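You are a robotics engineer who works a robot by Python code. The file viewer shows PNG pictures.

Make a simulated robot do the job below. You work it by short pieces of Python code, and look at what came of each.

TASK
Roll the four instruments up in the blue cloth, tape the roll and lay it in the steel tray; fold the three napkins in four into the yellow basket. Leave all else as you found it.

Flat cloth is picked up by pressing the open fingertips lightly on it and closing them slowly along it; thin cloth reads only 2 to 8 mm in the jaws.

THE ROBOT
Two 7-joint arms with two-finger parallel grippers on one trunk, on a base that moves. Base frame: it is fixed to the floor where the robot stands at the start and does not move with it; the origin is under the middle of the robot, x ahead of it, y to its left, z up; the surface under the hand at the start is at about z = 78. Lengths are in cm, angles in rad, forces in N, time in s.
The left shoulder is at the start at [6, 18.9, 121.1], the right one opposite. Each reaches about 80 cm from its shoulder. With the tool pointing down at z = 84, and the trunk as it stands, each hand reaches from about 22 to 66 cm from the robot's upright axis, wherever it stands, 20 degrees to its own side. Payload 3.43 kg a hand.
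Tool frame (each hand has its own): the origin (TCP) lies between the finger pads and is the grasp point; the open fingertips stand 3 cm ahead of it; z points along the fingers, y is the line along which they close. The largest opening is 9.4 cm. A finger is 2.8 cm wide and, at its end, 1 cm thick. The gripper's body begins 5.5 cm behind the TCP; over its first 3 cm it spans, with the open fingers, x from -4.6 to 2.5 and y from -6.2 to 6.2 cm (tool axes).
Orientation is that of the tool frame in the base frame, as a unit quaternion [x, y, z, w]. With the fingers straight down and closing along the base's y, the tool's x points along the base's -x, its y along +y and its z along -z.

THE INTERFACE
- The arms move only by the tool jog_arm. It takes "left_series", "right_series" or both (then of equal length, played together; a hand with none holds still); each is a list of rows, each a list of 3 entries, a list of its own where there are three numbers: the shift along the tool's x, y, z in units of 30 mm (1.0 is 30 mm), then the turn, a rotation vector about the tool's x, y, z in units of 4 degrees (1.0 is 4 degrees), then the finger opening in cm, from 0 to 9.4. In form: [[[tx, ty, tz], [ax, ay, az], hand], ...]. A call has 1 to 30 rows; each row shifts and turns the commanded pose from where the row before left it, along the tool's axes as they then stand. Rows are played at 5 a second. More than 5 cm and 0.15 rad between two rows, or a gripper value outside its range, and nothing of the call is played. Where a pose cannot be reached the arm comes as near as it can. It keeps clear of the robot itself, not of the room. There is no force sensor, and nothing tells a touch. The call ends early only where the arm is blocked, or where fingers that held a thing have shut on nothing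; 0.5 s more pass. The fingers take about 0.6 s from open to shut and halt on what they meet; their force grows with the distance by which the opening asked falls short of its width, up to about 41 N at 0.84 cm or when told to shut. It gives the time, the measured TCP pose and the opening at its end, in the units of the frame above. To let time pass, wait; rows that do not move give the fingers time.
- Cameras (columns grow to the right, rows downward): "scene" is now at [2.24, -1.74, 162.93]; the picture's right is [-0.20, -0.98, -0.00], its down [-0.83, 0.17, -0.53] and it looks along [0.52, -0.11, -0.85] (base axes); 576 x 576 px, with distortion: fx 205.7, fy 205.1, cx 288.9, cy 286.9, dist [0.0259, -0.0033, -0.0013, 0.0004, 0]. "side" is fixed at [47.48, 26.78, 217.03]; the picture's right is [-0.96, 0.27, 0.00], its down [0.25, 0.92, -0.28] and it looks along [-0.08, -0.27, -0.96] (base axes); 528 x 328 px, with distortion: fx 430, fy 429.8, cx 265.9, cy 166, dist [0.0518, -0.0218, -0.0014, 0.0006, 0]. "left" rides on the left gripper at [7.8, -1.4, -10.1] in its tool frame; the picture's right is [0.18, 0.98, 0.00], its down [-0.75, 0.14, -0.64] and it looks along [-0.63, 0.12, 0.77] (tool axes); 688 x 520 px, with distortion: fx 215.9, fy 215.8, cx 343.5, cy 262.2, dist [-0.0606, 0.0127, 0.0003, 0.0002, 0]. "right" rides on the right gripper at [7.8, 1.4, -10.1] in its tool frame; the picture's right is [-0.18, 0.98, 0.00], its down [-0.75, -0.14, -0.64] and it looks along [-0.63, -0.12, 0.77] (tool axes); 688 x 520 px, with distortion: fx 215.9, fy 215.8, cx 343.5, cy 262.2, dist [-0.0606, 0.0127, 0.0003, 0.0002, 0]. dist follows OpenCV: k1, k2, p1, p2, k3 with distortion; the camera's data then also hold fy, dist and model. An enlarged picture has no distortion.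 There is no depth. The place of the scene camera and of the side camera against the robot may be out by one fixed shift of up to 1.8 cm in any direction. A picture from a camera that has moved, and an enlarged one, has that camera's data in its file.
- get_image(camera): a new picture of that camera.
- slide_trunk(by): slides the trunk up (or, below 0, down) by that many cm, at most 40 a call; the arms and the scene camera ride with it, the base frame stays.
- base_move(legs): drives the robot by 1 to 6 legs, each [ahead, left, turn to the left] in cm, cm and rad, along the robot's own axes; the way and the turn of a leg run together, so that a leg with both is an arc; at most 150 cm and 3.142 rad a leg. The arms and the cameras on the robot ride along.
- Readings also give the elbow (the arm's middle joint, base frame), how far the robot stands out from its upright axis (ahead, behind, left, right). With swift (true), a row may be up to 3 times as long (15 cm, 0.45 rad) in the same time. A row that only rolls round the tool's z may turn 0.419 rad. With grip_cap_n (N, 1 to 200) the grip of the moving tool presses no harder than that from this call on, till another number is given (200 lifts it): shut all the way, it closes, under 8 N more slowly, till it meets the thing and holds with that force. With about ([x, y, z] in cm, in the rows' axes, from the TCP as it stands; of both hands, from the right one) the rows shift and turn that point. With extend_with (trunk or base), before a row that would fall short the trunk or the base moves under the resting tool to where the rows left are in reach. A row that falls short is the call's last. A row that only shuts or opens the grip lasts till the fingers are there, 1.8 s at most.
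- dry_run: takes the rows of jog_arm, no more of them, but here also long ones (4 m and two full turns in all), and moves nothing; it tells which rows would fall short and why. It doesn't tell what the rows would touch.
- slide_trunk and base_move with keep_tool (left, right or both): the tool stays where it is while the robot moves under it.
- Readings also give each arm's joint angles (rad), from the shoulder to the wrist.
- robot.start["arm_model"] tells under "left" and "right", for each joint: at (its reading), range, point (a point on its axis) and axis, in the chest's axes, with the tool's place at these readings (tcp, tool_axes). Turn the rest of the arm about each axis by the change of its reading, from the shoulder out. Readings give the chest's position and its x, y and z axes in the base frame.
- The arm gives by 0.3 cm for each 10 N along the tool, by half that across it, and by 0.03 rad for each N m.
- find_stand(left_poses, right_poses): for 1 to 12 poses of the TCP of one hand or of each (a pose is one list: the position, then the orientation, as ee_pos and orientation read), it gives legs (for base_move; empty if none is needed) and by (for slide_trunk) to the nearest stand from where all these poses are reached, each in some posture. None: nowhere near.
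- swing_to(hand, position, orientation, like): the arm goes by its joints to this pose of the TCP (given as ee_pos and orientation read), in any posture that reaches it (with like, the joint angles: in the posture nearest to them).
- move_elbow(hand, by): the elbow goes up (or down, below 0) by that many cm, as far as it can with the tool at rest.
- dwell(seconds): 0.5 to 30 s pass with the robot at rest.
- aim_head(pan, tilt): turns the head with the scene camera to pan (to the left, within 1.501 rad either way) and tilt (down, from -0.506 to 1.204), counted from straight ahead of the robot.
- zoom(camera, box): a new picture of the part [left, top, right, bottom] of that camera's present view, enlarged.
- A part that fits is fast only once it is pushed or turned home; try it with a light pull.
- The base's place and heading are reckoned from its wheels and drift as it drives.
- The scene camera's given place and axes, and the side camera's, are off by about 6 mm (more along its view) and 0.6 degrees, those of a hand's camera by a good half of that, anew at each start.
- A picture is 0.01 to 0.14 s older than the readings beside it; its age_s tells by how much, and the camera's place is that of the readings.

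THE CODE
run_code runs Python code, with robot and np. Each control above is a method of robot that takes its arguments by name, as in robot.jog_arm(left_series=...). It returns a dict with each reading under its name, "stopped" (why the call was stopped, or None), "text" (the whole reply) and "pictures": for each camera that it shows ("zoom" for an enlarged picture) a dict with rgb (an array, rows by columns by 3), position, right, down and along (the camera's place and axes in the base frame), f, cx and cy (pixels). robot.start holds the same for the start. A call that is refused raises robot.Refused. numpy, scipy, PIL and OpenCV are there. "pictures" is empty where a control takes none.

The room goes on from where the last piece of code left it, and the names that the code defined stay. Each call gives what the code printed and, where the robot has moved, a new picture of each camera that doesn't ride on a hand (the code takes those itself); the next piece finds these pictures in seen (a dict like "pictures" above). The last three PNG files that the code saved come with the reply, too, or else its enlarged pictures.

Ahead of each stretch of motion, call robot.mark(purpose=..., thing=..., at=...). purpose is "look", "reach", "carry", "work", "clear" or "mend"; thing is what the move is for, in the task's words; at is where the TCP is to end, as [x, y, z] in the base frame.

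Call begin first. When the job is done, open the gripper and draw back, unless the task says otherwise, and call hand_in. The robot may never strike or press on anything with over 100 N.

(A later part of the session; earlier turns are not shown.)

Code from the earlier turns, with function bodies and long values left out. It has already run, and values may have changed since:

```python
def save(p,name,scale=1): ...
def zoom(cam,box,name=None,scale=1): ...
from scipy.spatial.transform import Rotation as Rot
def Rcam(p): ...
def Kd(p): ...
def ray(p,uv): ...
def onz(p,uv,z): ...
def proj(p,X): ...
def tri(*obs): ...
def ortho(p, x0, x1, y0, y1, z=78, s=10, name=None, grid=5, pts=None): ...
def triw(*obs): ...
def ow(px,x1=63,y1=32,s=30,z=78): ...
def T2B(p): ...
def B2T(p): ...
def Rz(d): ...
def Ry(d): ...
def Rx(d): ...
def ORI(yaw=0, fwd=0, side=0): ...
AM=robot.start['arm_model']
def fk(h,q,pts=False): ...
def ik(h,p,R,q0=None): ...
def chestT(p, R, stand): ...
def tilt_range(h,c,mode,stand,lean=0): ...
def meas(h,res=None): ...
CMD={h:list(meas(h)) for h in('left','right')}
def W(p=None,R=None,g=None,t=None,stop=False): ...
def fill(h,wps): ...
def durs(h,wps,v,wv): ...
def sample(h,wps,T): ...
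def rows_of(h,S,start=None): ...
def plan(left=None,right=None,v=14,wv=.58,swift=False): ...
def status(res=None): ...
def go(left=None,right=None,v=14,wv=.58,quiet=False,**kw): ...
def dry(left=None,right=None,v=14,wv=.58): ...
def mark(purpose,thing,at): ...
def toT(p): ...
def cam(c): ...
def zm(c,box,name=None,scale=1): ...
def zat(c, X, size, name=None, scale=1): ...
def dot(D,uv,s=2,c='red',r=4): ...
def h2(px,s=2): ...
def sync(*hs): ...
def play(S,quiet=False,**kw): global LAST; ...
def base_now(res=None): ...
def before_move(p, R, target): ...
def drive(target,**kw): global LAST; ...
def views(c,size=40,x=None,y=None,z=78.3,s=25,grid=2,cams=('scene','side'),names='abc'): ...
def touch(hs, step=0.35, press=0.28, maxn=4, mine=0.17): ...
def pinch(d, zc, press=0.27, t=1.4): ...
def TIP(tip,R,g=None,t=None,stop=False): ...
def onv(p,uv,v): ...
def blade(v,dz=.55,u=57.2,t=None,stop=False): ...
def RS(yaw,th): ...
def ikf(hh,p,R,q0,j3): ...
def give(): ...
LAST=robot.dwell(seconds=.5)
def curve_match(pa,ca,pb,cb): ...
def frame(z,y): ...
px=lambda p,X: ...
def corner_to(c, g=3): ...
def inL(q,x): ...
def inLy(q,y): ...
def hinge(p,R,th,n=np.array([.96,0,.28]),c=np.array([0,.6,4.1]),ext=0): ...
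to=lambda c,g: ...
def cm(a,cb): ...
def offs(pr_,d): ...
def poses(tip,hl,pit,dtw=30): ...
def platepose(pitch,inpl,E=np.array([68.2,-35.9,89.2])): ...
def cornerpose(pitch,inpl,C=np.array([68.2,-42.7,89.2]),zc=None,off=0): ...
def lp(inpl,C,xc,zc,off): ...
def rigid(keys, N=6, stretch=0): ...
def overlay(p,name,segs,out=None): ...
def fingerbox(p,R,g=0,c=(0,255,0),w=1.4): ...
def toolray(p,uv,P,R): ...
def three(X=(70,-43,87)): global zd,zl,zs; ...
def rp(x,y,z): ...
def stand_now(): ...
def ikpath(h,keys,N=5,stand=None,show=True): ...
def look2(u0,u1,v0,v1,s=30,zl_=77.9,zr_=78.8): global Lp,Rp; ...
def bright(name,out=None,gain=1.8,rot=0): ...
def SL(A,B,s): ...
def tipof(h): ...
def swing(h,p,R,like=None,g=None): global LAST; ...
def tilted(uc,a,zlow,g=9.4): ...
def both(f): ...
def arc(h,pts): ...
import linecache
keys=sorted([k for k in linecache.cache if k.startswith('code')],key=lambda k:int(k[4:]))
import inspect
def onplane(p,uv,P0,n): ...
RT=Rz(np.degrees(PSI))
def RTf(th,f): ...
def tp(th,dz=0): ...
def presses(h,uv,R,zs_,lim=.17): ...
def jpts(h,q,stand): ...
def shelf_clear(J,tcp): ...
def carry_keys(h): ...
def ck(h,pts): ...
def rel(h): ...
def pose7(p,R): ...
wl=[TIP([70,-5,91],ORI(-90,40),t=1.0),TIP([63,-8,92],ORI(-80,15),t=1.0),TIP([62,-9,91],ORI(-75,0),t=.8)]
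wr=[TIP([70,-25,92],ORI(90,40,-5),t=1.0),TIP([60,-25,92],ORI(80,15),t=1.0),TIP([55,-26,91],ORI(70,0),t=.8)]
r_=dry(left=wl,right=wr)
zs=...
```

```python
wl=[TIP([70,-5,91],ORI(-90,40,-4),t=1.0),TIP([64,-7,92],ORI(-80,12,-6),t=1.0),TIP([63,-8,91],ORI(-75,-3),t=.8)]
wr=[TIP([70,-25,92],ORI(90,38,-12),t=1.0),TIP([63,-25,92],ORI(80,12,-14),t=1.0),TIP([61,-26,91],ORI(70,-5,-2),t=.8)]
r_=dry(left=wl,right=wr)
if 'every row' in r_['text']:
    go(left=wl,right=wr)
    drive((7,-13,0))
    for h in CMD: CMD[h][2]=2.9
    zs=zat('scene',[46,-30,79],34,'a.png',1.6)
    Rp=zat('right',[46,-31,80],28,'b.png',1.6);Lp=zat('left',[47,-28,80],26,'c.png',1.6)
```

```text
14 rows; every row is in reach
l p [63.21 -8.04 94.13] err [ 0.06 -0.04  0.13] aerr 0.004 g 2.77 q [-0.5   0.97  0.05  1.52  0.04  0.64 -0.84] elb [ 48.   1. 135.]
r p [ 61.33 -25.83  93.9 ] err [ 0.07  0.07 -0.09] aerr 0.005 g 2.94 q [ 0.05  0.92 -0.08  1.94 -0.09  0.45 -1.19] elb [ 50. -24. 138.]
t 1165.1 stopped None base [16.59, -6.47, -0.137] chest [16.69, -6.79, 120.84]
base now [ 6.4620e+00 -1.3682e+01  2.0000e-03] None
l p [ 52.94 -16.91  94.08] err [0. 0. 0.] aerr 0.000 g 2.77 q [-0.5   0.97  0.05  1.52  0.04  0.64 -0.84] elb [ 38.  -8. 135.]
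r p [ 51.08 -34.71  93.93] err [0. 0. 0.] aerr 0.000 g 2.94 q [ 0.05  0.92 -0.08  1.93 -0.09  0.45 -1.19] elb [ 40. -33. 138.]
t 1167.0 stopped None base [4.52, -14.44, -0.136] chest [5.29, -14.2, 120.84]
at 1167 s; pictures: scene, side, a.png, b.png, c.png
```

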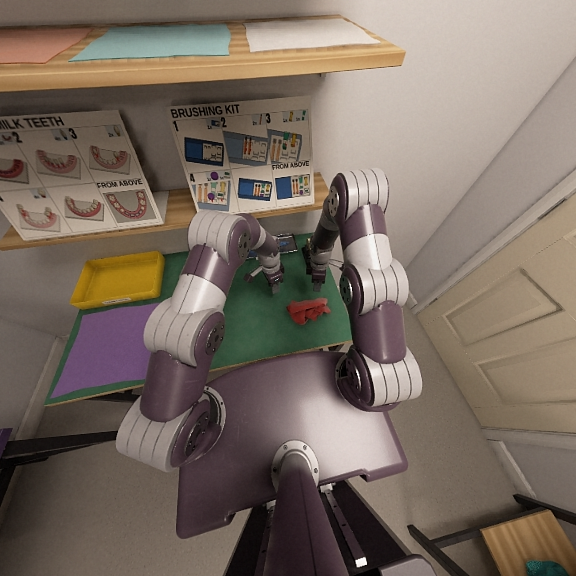

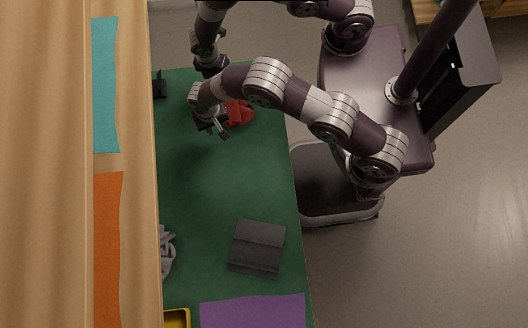

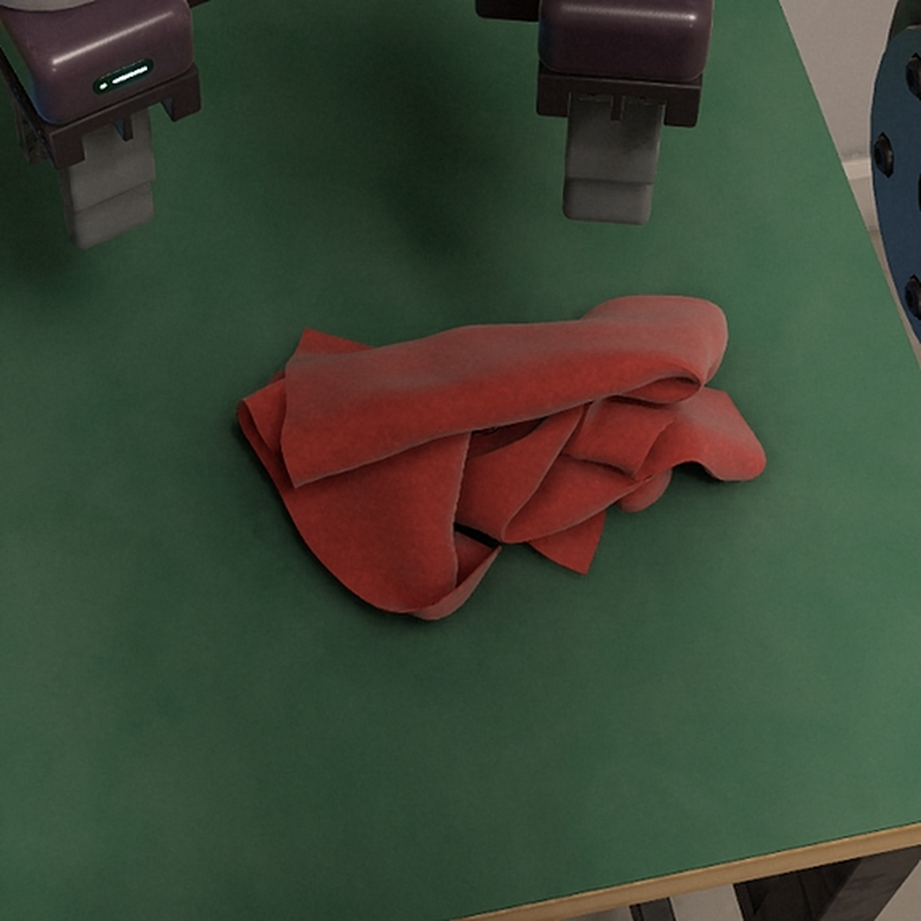

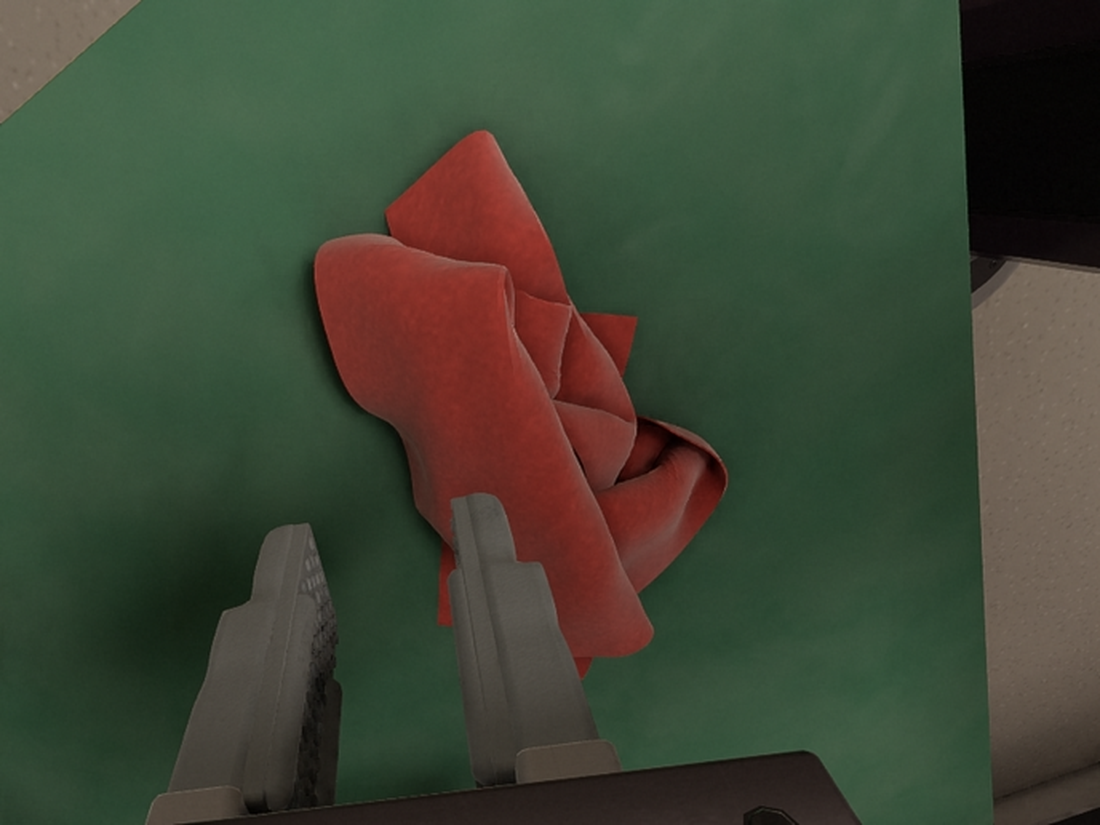

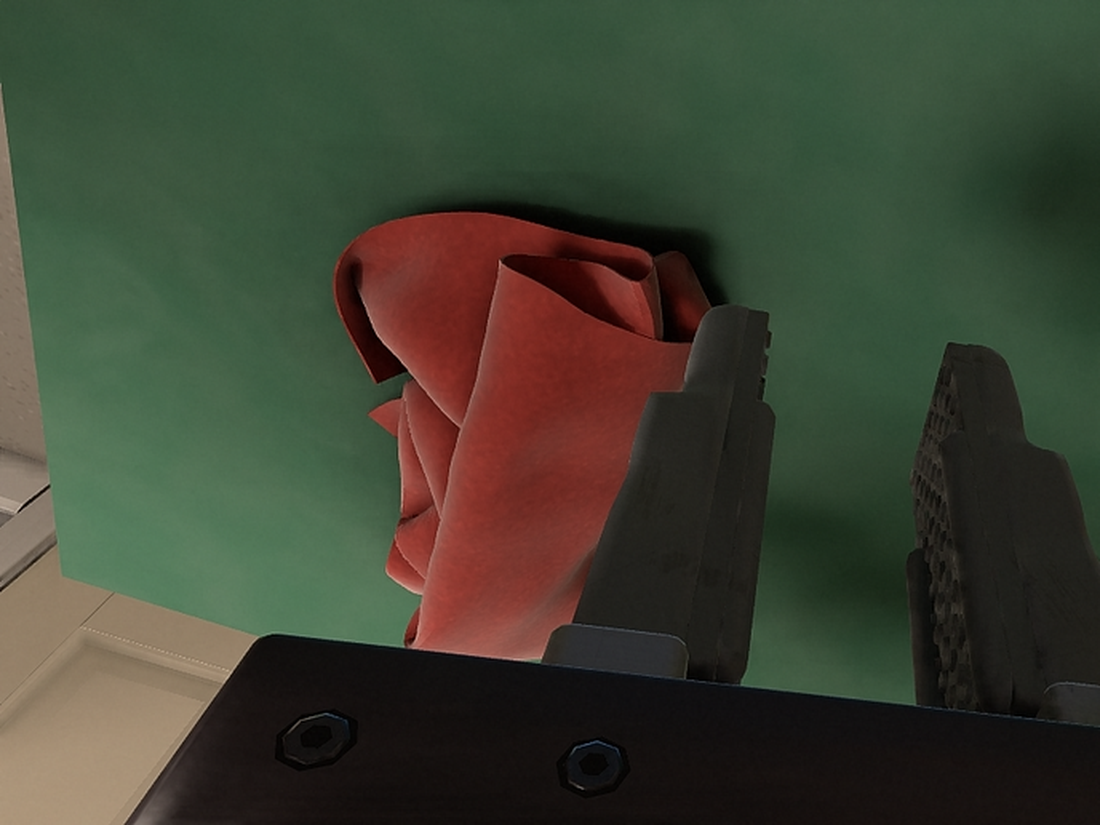

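```python
zs_r=zs;Rp_r=Rp;Lp_r=Lp
pr,Rr,g=meas('right');pl,Rl,gl=meas('left')
def tipcorners(h,zz,s,near=True):
    p,R,g=meas(h);sg=np.sign(-R[0,1]) if near else np.sign(R[0,1])
    return [(px(zz,p+R@[x,sg*(g/2+1.0),3])*s/2).round() for x in(1.3,-1.3)]
print(tipcorners('right',zs,1.6),tipcorners('left',zs,1.6))
Cc=tri((Lp,h2((377,382),1.6)),(zs,h2(np.array((500,548))-(25,-10),1.6)));print(Cc)
RC=ORI(127)
mark('reach','red napkin',[41.8,-28.5,82])
go(right=[TIP([44,-31,88.5],ORI(110),t=.8),TIP([41.5,-28.8,85],RC,2.6,t=.8)])
zr=zat('right',[42,-29,80],11,'a.png',1.5);zs=zat('scene',[42,-29,81],12,'b.png',1.5);zl=zat('left',[42,-29,80],12,'c.png',1.5)
```

```text
[array([624., 224.]), array([546., 217.])] [array([ 60., 270.]), array([130., 240.])]
(array([ 41.43, -29.06,  80.66]), array([0.11, 0.11]))
l p [ 52.93 -16.91  94.1 ] err [-0.01  0.01  0.02] aerr 0.000 g 2.77 q [-0.5   0.97  0.05  1.52  0.04  0.64 -0.84] elb [ 38.  -8. 135.]
r p [ 41.47 -28.77  87.92] err [-0.03  0.03 -0.08] aerr 0.003 g 2.64 q [-0.12  0.9   0.15  2.2  -0.   -0.11 -2.09] elb [ 41. -29. 136.]
t 1170.4 stopped None base [4.53, -14.43, -0.136] chest [5.26, -14.19, 120.84]
at 1170 s; pictures: scene, side, a.png, b.png, c.png
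```

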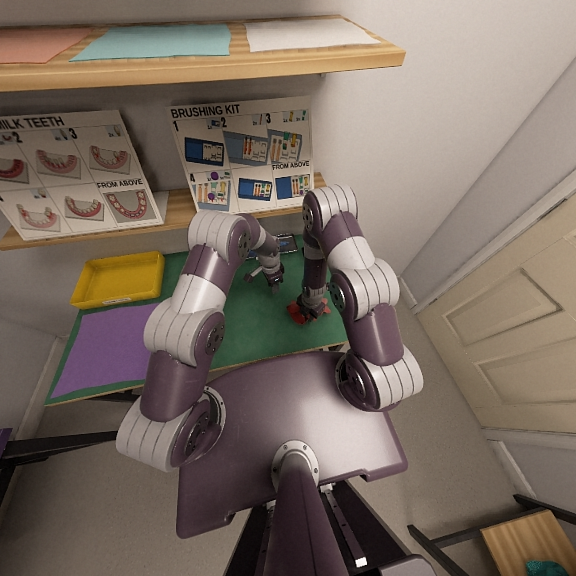

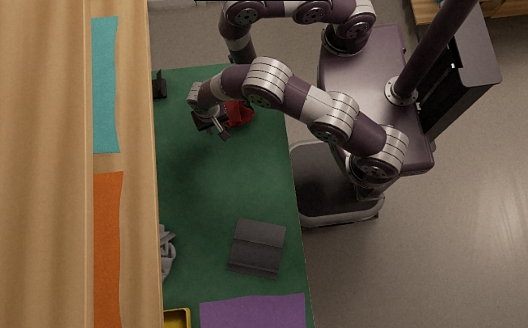

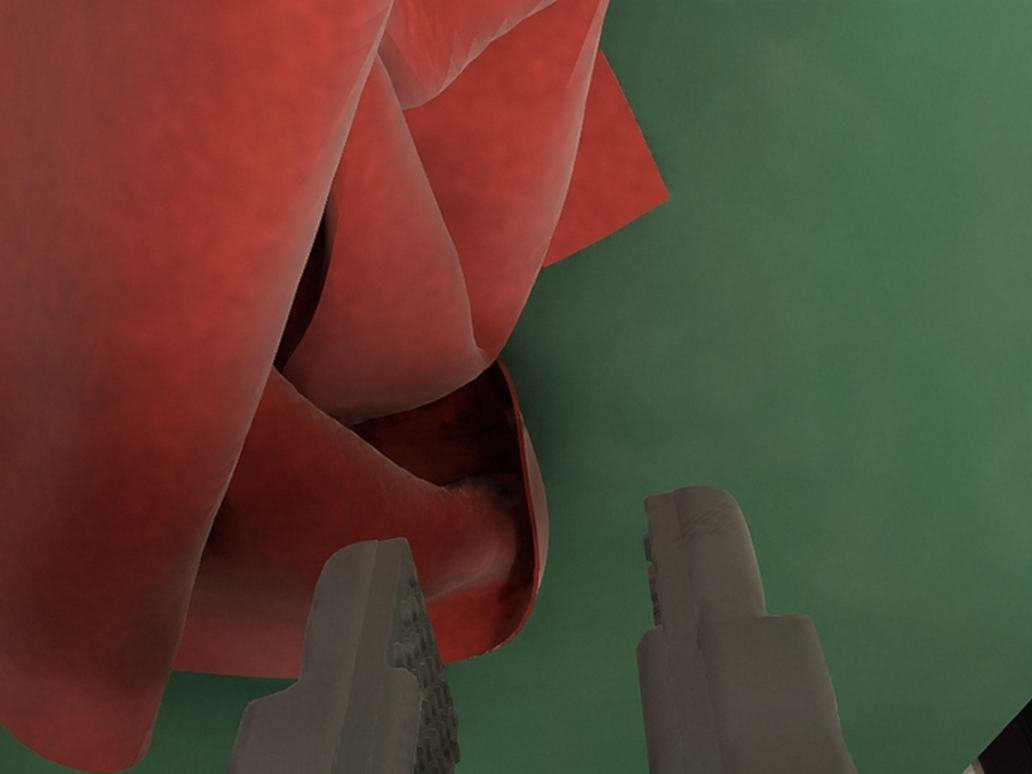

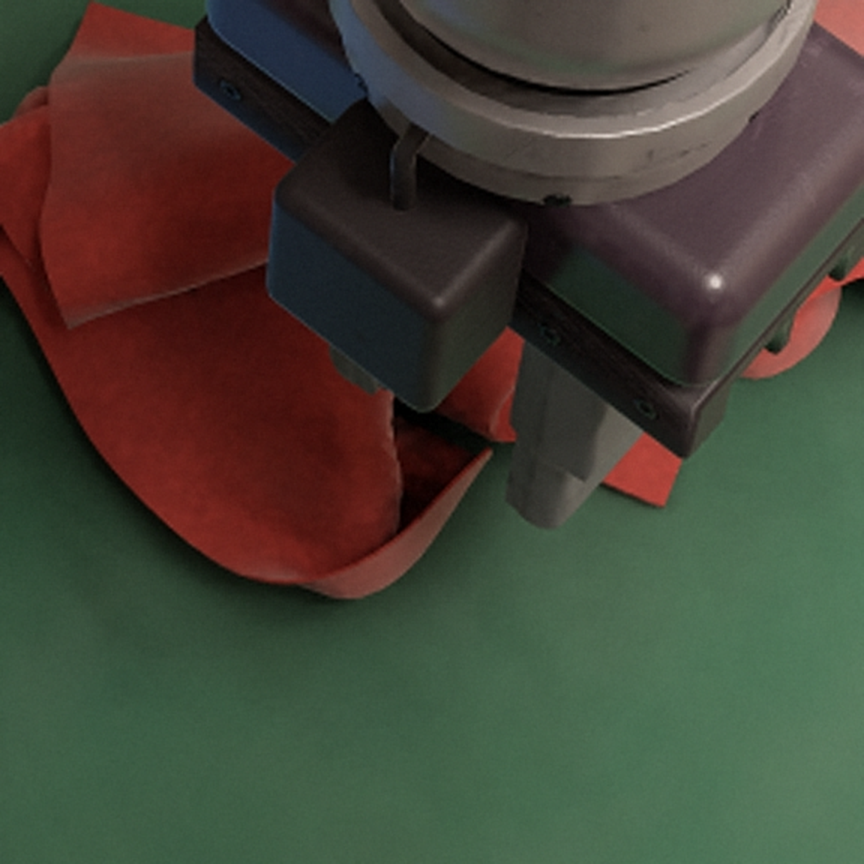

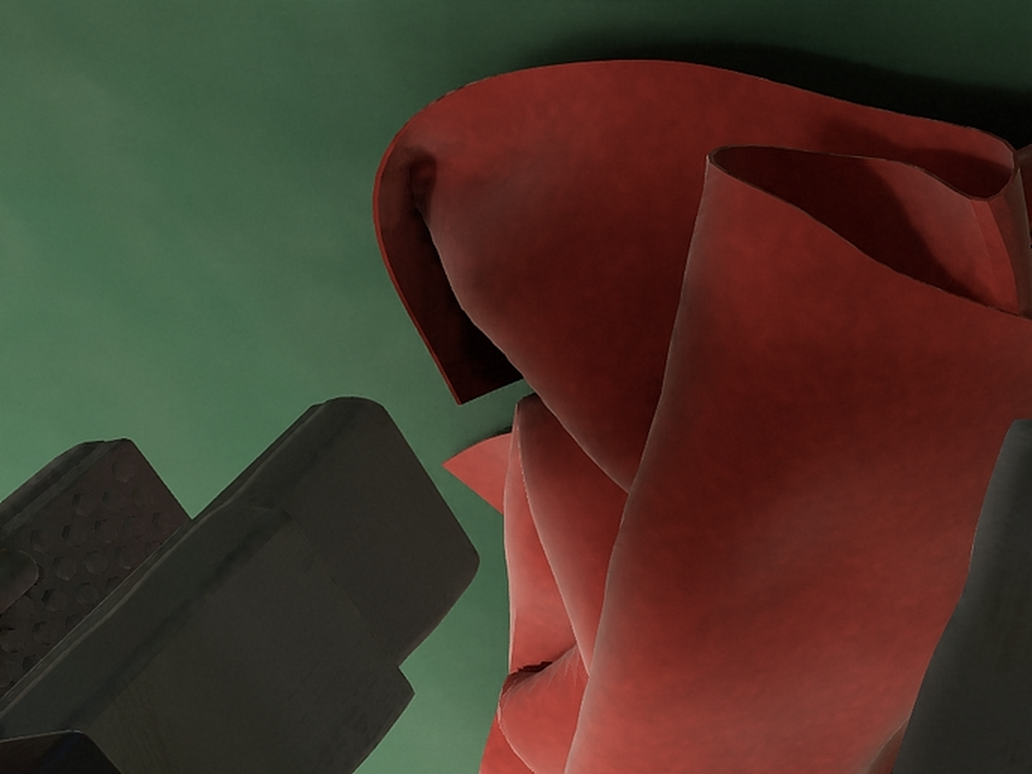

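```python
pr,Rr,g=meas('right')
print([(px(zl,pr+Rr@[x,-(g/2+.9),3])*.75).round() for x in(1.3,-1.3)],[(px(zl,pr+Rr@[x,(g/2+.18),3])*.75).round() for x in(1.3,-1.3)])
print([(px(zs,pr+Rr@[x,(g/2+.18),3])*.75).round() for x in(1.3,-1.3)])
for z in (79.5,80,80.5,81,81.5):
    A=onz(zr,h2((497,362),1.5),z);B=onz(zr,h2((537,570),1.5),z)
    print(z,(Rr.T@(A-pr)).round(2),(Rr.T@(B-pr)).round(2),'scene',(px(zs,A)*.75).round(),'left',(px(zl,A)*.75).round(),(px(zl,B)*.75).round())
```

```text
[array([522., 597.]), array([421., 438.])] [array([289., 632.]), array([175., 478.])]
[array([551., 379.]), array([454., 488.])]
79.5 [ 0.86 -0.54  8.42] [-2.68 -0.6   8.42] scene [417. 450.] left [563. 398.] [452. 194.]
80 [ 1.05 -0.49  7.92] [-2.4  -0.55  7.92] scene [428. 433.] left [552. 424.] [443. 225.]
80.5 [ 1.24 -0.44  7.42] [-2.11 -0.5   7.42] scene [439. 416.] left [542. 450.] [434. 258.]
81 [ 1.43 -0.39  6.92] [-1.83 -0.44  6.92] scene [451. 399.] left [531. 477.] [425. 290.]
81.5 [ 1.62 -0.34  6.42] [-1.54 -0.39  6.42] scene [462. 382.] left [520. 504.] [415. 323.]
at 1170 s; pictures: none, as the robot has not moved
```

```python
base=pr+Rr@[.2,.2,0];base[2]=79.15
go(right=[TIP(base+[0,0,2.6],RC,1.8,t=.6),TIP(base,RC,t=.8,stop=True)],quiet=True)
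zr=zat('right',base,9,'a.png',1.2)
q=base+RC@[0,-.72,0]
go(right=[TIP(q,RC,0,t=1.0),W(t=.4)])
zr=zat('right',base,9,'b.png',1.2)
if LAST['right_grip_width']>.08:
    mark('work','red napkin',[44,-32,95])
    go(right=[TIP(q+[0,0,3],RC,t=.8),TIP([43,-31,91],ORI(115),t=1.2)])
    zs=zat('scene',[47,-29,83],28,'c.png',1.6)
```

```text
l p [ 52.91 -16.9   94.1 ] err [-0.02  0.02  0.02] aerr 0.000 g 2.77 q [-0.5   0.97  0.05  1.52  0.04  0.64 -0.84] elb [ 38.  -8. 135.]
r p [ 41.86 -28.54  82.02] err [-0.14  0.08 -0.13] aerr 0.005 g 0.17 q [-0.12  1.08  0.19  2.05 -0.02 -0.18 -2.07] elb [ 43. -28. 130.]
t 1174.7 stopped None base [4.53, -14.43, -0.136] chest [5.27, -14.19, 120.84]
l p [ 52.93 -16.91  94.1 ] err [-0.01  0.01  0.02] aerr 0.000 g 2.77 q [-0.5   0.97  0.05  1.52  0.04  0.64 -0.84] elb [ 38.  -8. 135.]
r p [ 42.87 -30.93  93.88] err [-0.13  0.07 -0.12] aerr 0.007 g 0.17 q [-0.04  0.7   0.12  2.25  0.04  0.06 -2.01] elb [ 37. -31. 141.]
t 1177.2 stopped None base [4.53, -14.43, -0.136] chest [5.26, -14.2, 120.84]
at 1177 s; pictures: scene, side, a.png, b.png, c.png
```

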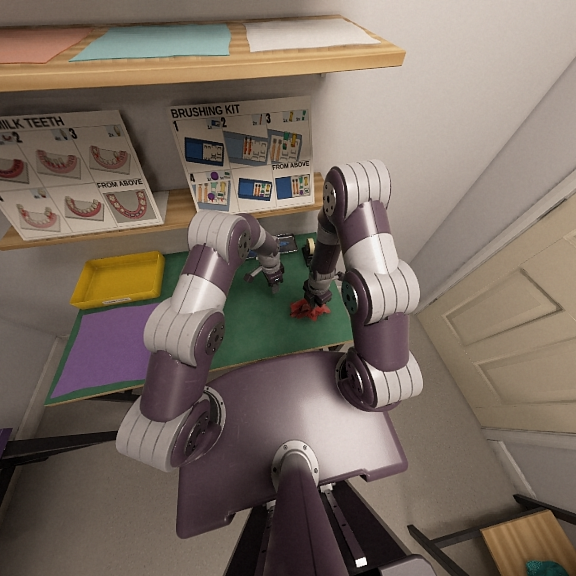

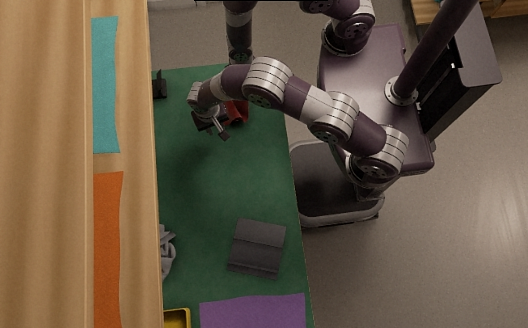

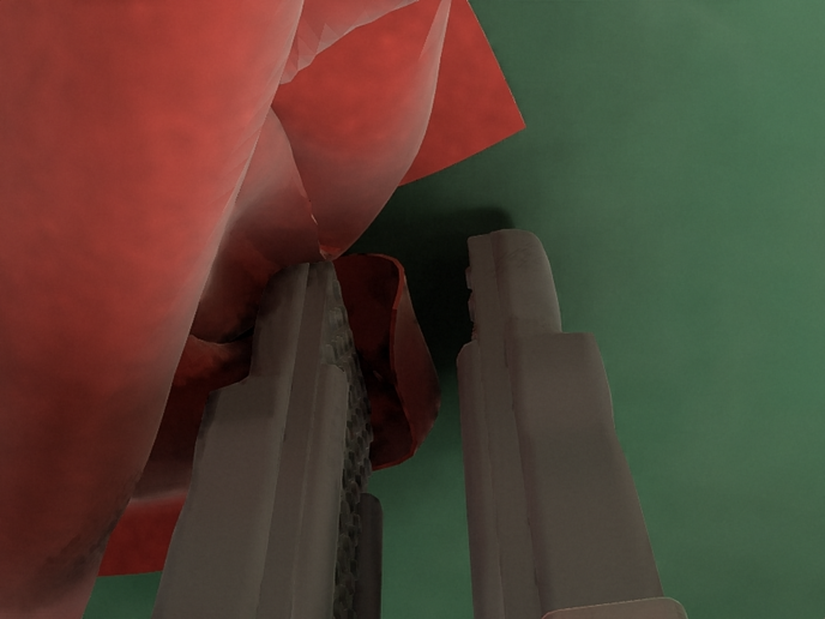

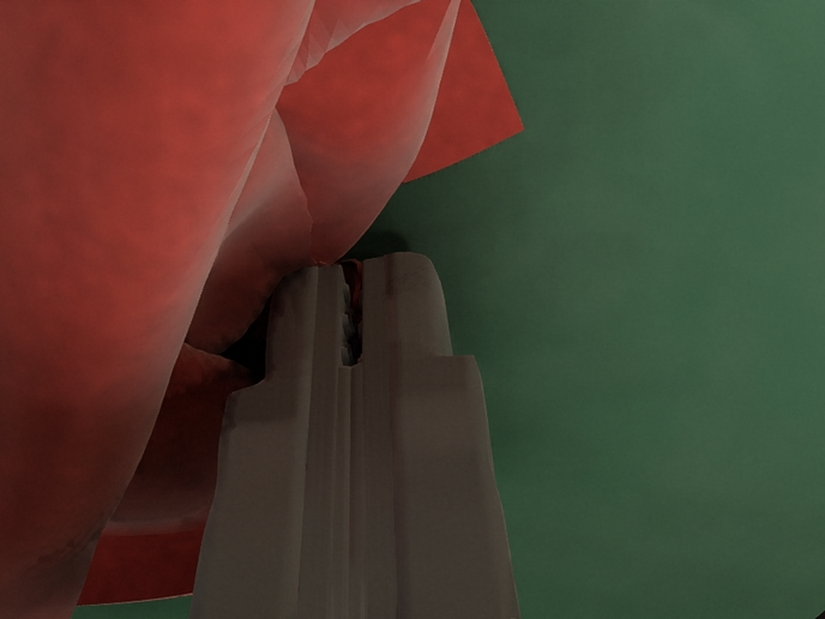

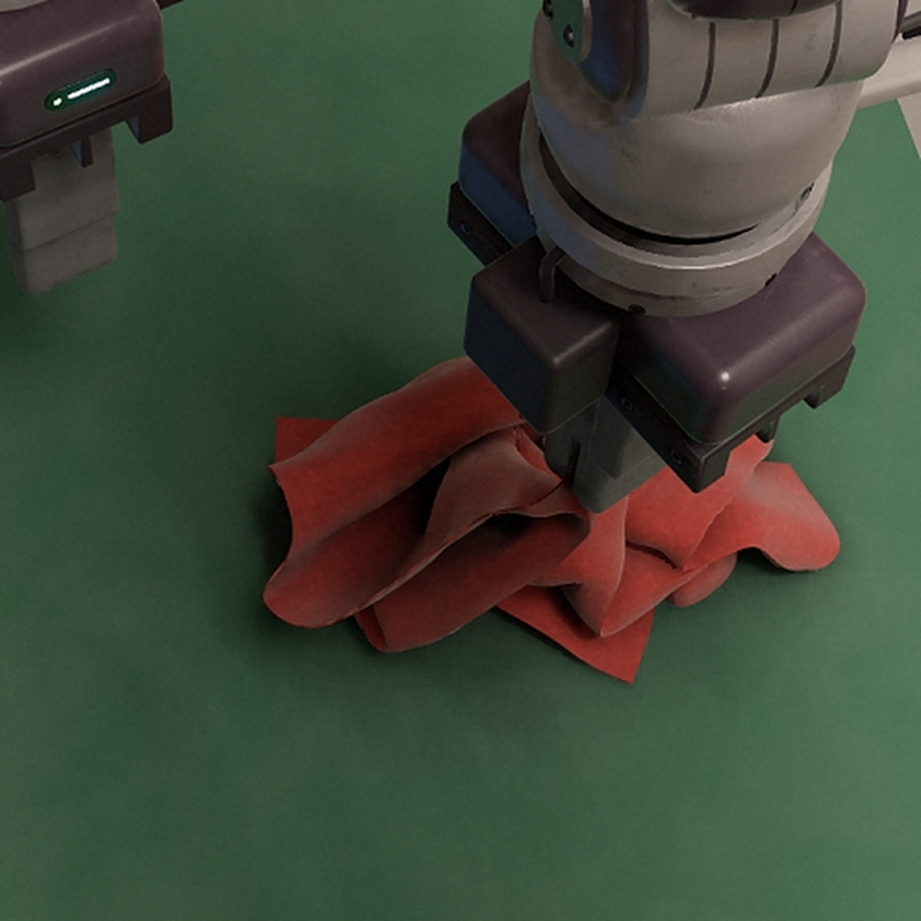

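```python
w=[TIP([43,-35,102],ORI(105),t=1.6)]
r_=dry(right=w)
if 'every row' in r_['text']:
    go(right=w)
    zs=zat('scene',[47,-29,86],34,'a.png',1.6);zl=zat('left',[50,-27,82],24,'b.png',1.6);zr=zm('right',[200,120,480,380],'c.png',1.4)
```

```text
8 rows; every row is in reach
l p [ 52.93 -16.93  94.09] err [-0.01 -0.01  0.01] aerr 0.000 g 2.77 q [-0.5   0.97  0.05  1.52  0.04  0.64 -0.84] elb [ 38.  -8. 135.]
r p [ 42.88 -35.01 104.93] err [-0.12 -0.01 -0.07] aerr 0.007 g 0.17 q [ 0.1   0.4  -0.01  2.33  0.01  0.42 -1.94] elb [ 28. -34. 149.]
t 1179.5 stopped None base [4.53, -14.43, -0.136] chest [5.24, -14.21, 120.84]
at 1180 s; pictures: scene, side, a.png, b.png, c.png
```

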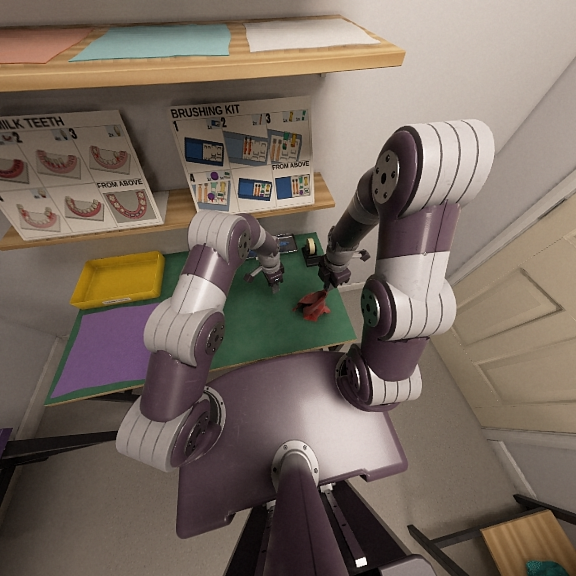

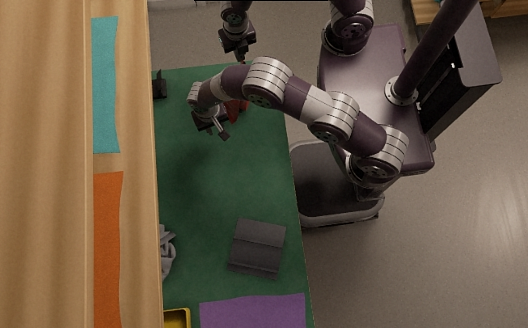

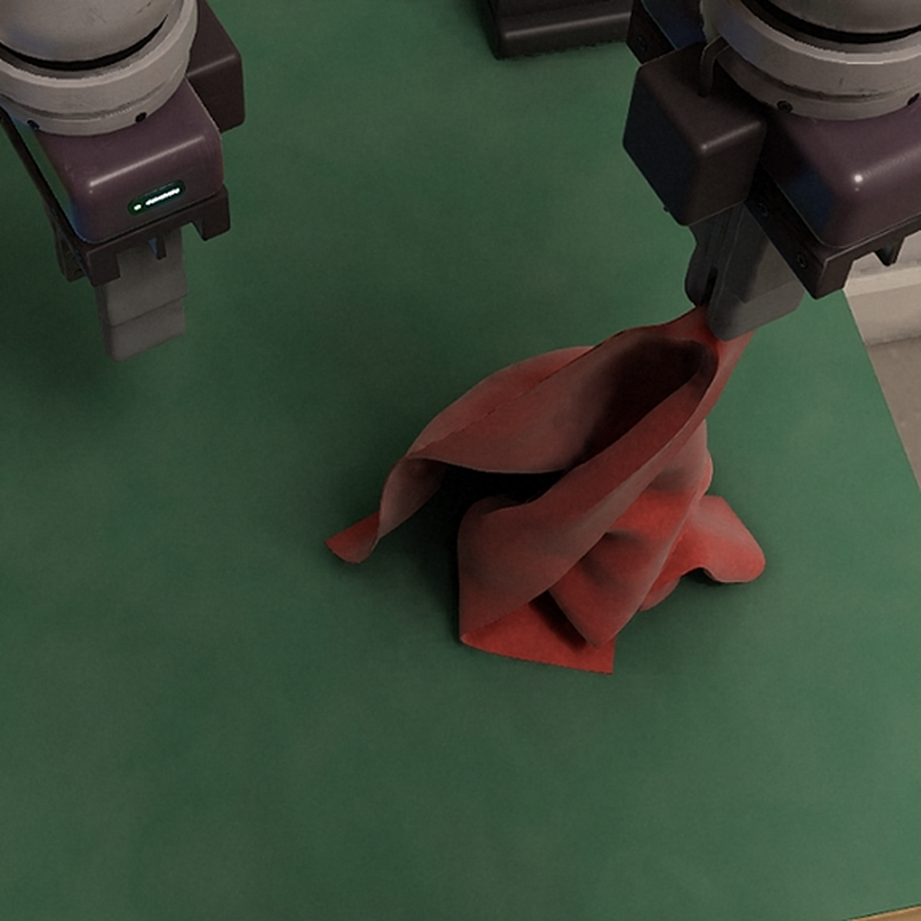

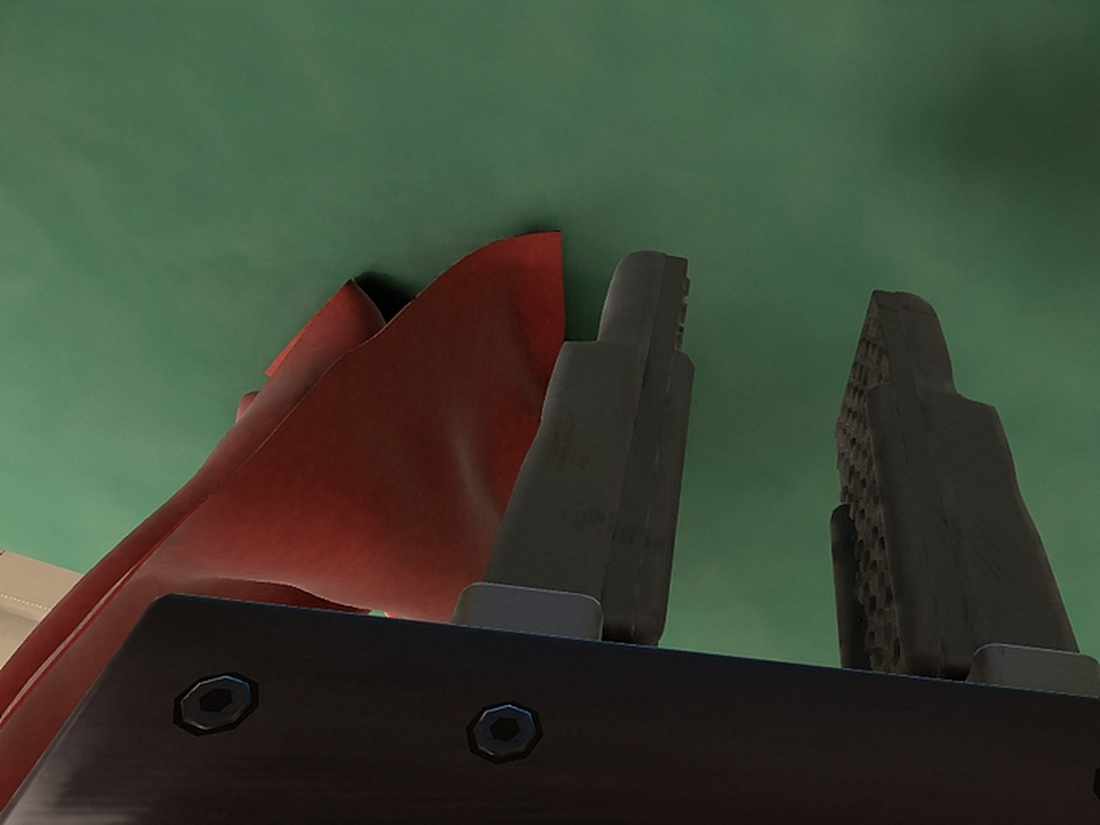

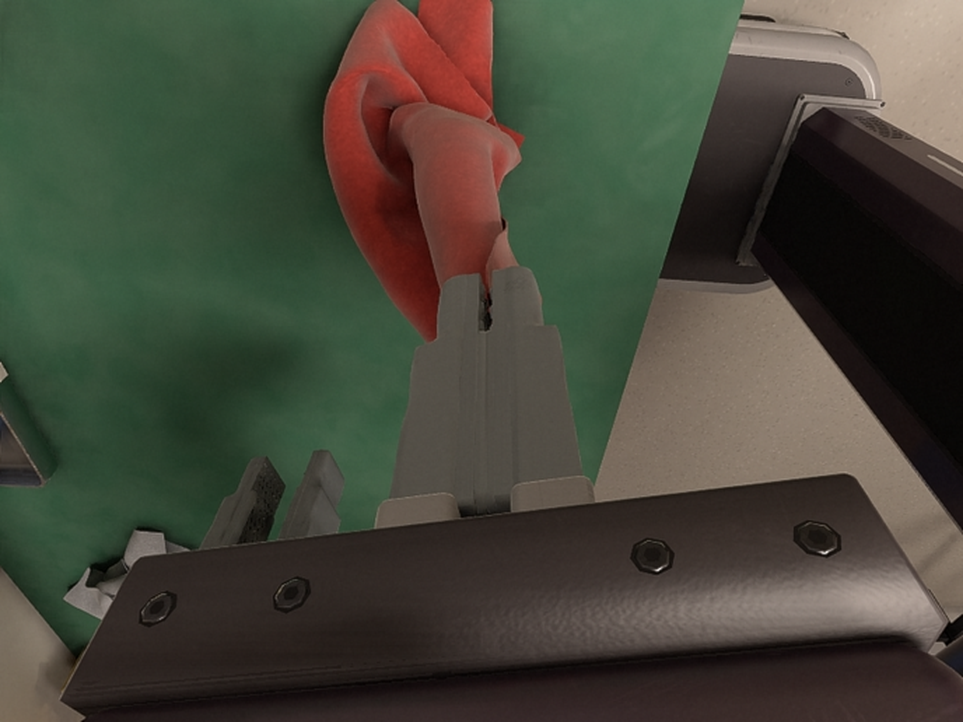

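```python
zl=zat('left',[50,-25,79],14);ortho(zl,42,56,-32,-18,z=78.0,s=55,name='a.png',grid=1)
zs=zat('scene',[48,-25,80],14);ortho(zs,42,56,-32,-18,z=78.5,s=55,name='b.png',grid=1)
```

```text
at 1180 s; pictures: a.png, b.png
```

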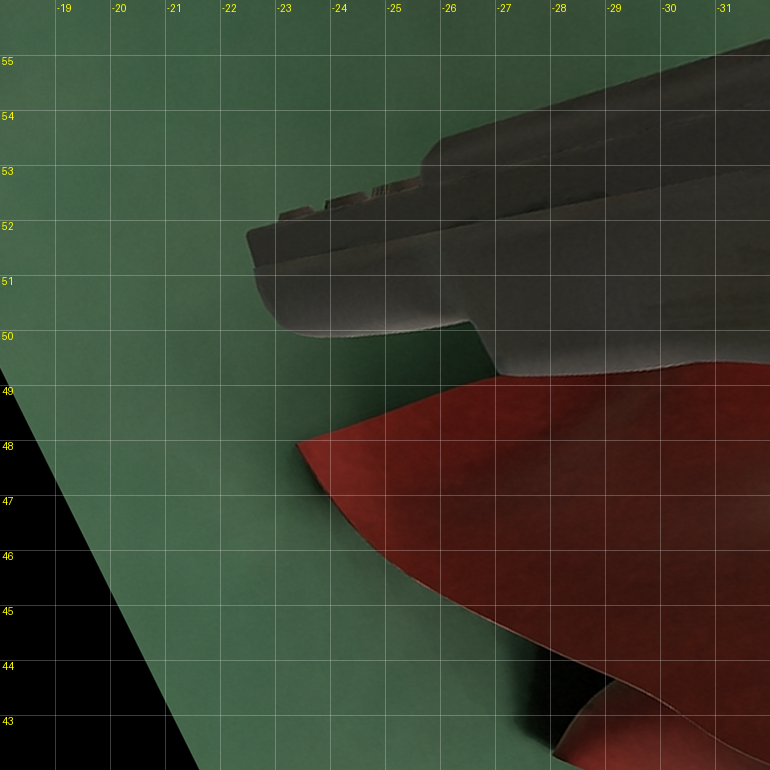

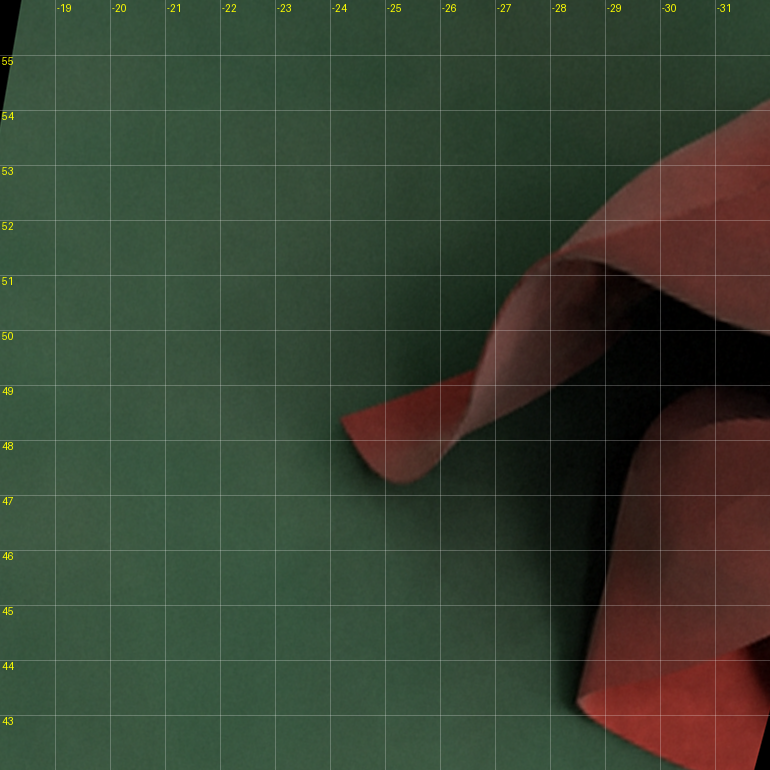

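```python
RA=ORI(-160)
mark('reach','red napkin',[47.2,-24.6,81])
wl=[TIP([50,-20,88],ORI(-120),t=1.2),TIP([48,-22.5,85],RA,2.9,t=1.2)]
wr=[TIP([40,-34,99],ORI(100),t=1.2),TIP([38,-33.5,96],ORI(95),t=1.2)]
r_=dry(left=wl,right=wr)
if 'every row' in r_['text']:
    go(left=wl,right=wr)
    zl=zat('left',[48,-25,79],14);ortho(zl,42,56,-32,-18,z=78.0,s=55,name='a.png',grid=1)
    zs=zat('scene',[46,-27,82],24,'b.png',1.5)
```

```text
12 rows; every row is in reach
l p [ 47.88 -22.51  88.06] err [-0.12 -0.01  0.06] aerr 0.009 g 2.77 q [-0.68  1.11 -0.    1.58  0.    0.45 -2.11] elb [ 36. -13. 132.]
r p [ 37.89 -33.52  98.92] err [-0.11 -0.02 -0.08] aerr 0.004 g 0.17 q [ 0.05  0.41  0.2   2.42  0.    0.11 -1.71] elb [ 31. -33. 146.]
t 1183.1 stopped None base [4.53, -14.43, -0.136] chest [5.22, -14.24, 120.49]
at 1183 s; pictures: scene, side, a.png, b.png
```

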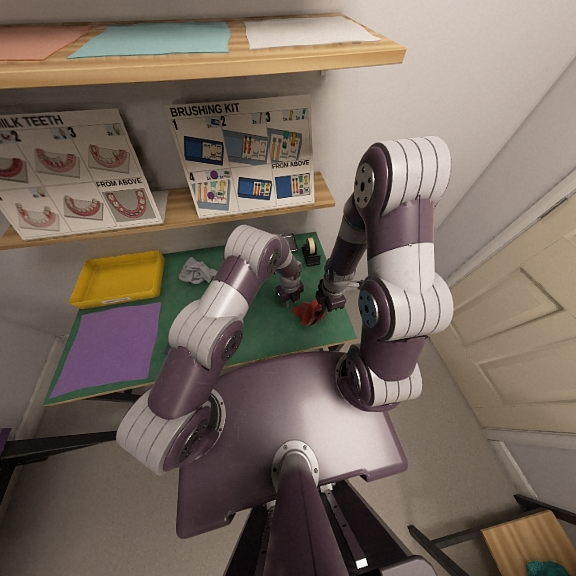

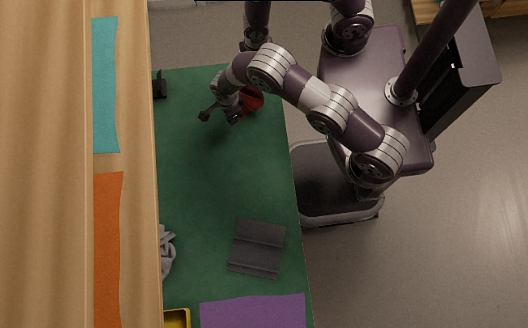

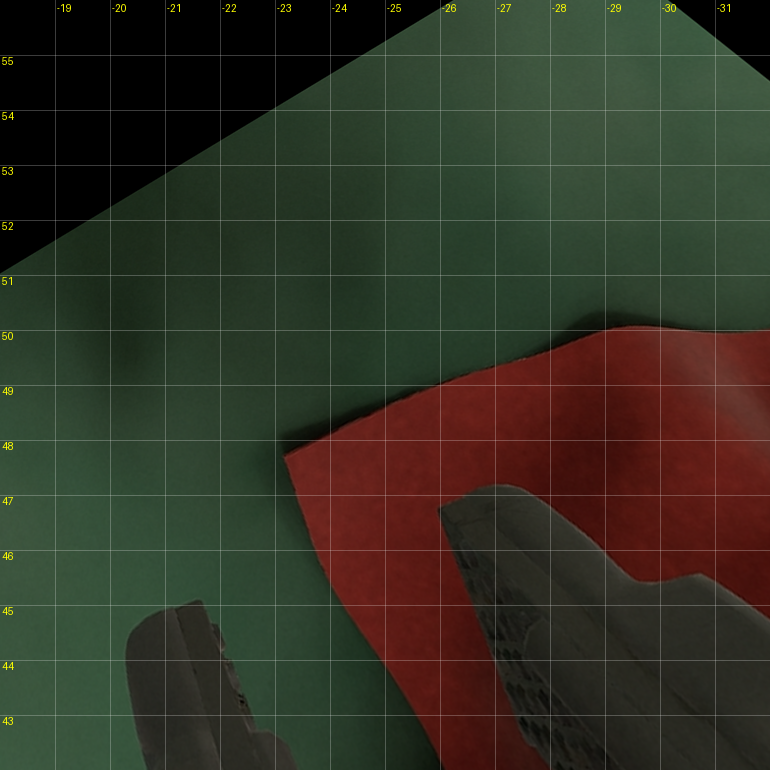

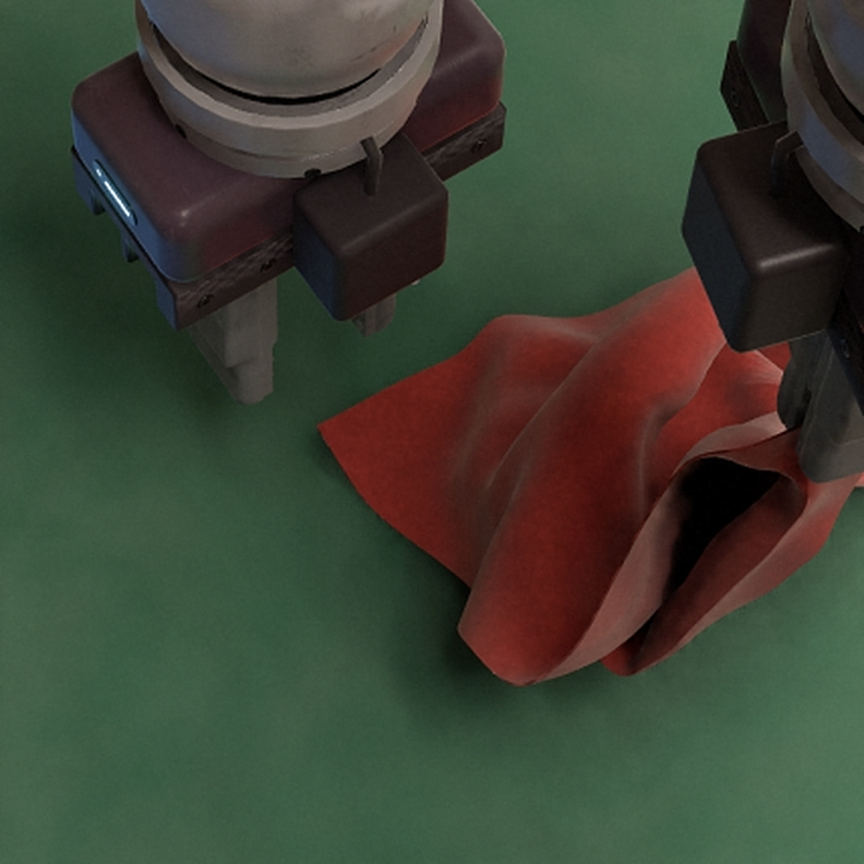

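```python
def unit(a): a=np.array(a,float);return a/np.linalg.norm(a)
def yaw_for(e1,near=0):
    y=np.degrees(np.arctan2(e1[1],e1[0]));return y+360*np.round((near-y)/360)
e1=unit([-.95,-.33]);e2=np.array([-e1[1],e1[0]]);e2*=np.sign(e2@[.4,-.92])
c=np.array([47.7,-23.15])+1.65*e1+.8*e2;RA=ORI(yaw_for(e1,-160));print(c,e2,yaw_for(e1,-160))
go(left=[TIP([c[0]+.08,c[1],80.5],RA,2.2,t=.8),TIP([c[0]+.08,c[1],77.7],RA,t=.8),W(t=.2)],quiet=True)
zc=touch(['left'])
zat('left',tipof('left'),10,'a.png',1)
pinch({'left':e2*.95},zc,t=1.0)
zat('left',tipof('left'),10,'b.png',1)
```

```text
[ 46.40386702 -24.44712733] [ 0.32813493 -0.94463086] -160.84438755456034
touch {'left': 80.77} {'left': 0.42}
l p [ 46.65 -25.26  80.77] err [-0.14  0.09  0.27] aerr 0.006 g 0.17 q [-0.74  1.32  0.01  1.39 -0.    0.41 -2.06] elb [ 36. -16. 125.]
r p [ 37.87 -33.47  98.93] err [-0.13  0.03 -0.07] aerr 0.003 g 0.17 q [ 0.05  0.41  0.2   2.41  0.    0.11 -1.71] elb [ 31. -33. 146.]
t 1187.6 stopped None base [4.53, -14.43, -0.136] chest [5.15, -14.17, 120.48]
at 1188 s; pictures: scene, side, a.png, b.png
```

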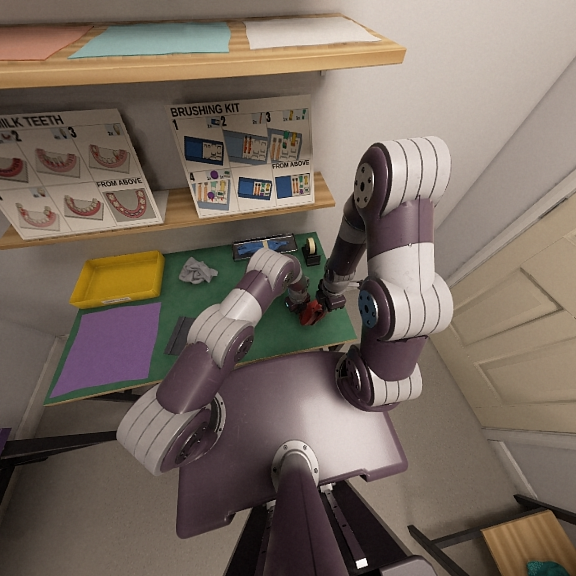

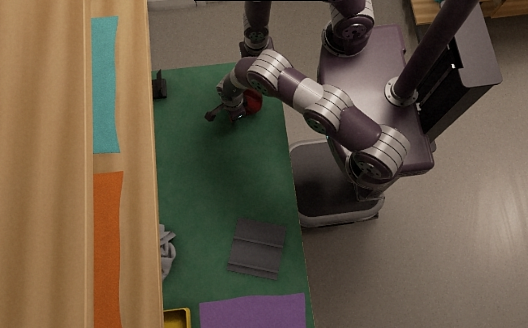

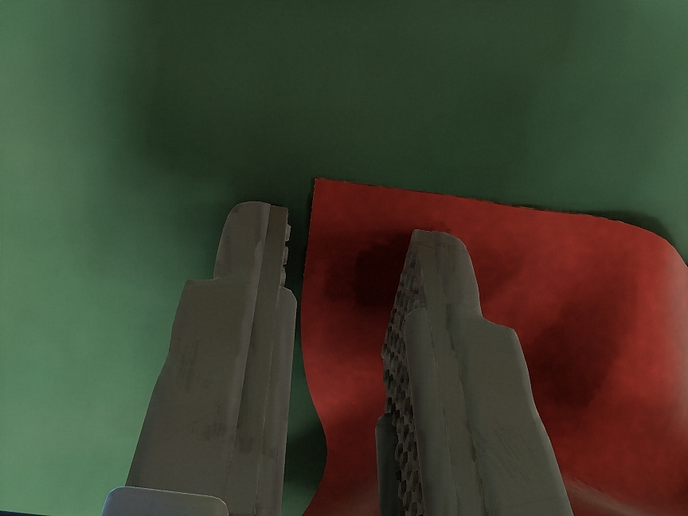

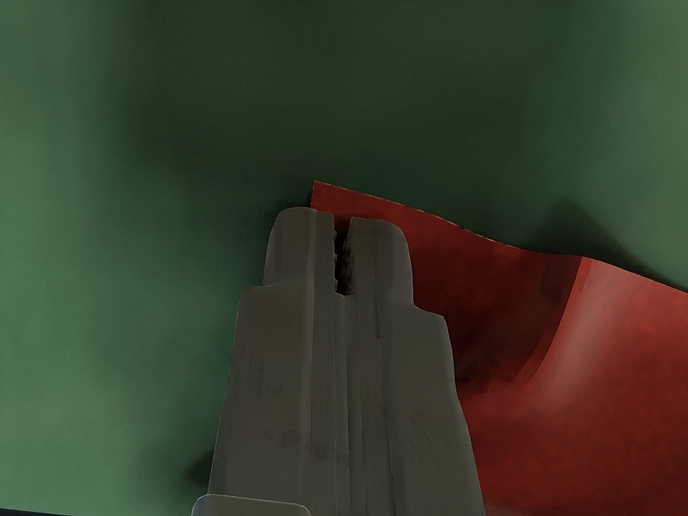

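```python
t_=tipof('left');mark('work','red napkin',t_+[0,0,6])
go(left=[TIP(t_+[0,.5,3.3],RA,t=1.0)])
zat('left',tipof('left'),10,'a.png',1.3);zat('scene',tipof('left')+[-1,0,0],12,'b.png',1.3);zat('right',tipof('left')+[-1,0,0],14,'c.png',1.3)
```

```text
l p [ 46.7  -24.87  83.87] err [-0.09 -0.02  0.07] aerr 0.004 g 0.17 q [-0.74  1.22  0.02  1.48  0.    0.42 -2.07] elb [ 36. -15. 128.]
r p [ 37.89 -33.52  98.92] err [-0.11 -0.02 -0.08] aerr 0.003 g 0.17 q [ 0.05  0.41  0.2   2.42  0.    0.11 -1.71] elb [ 31. -33. 146.]
t 1189.1 stopped None base [4.53, -14.43, -0.136] chest [5.2, -14.23, 120.52]
at 1189 s; pictures: scene, side, a.png, b.png, c.png
```

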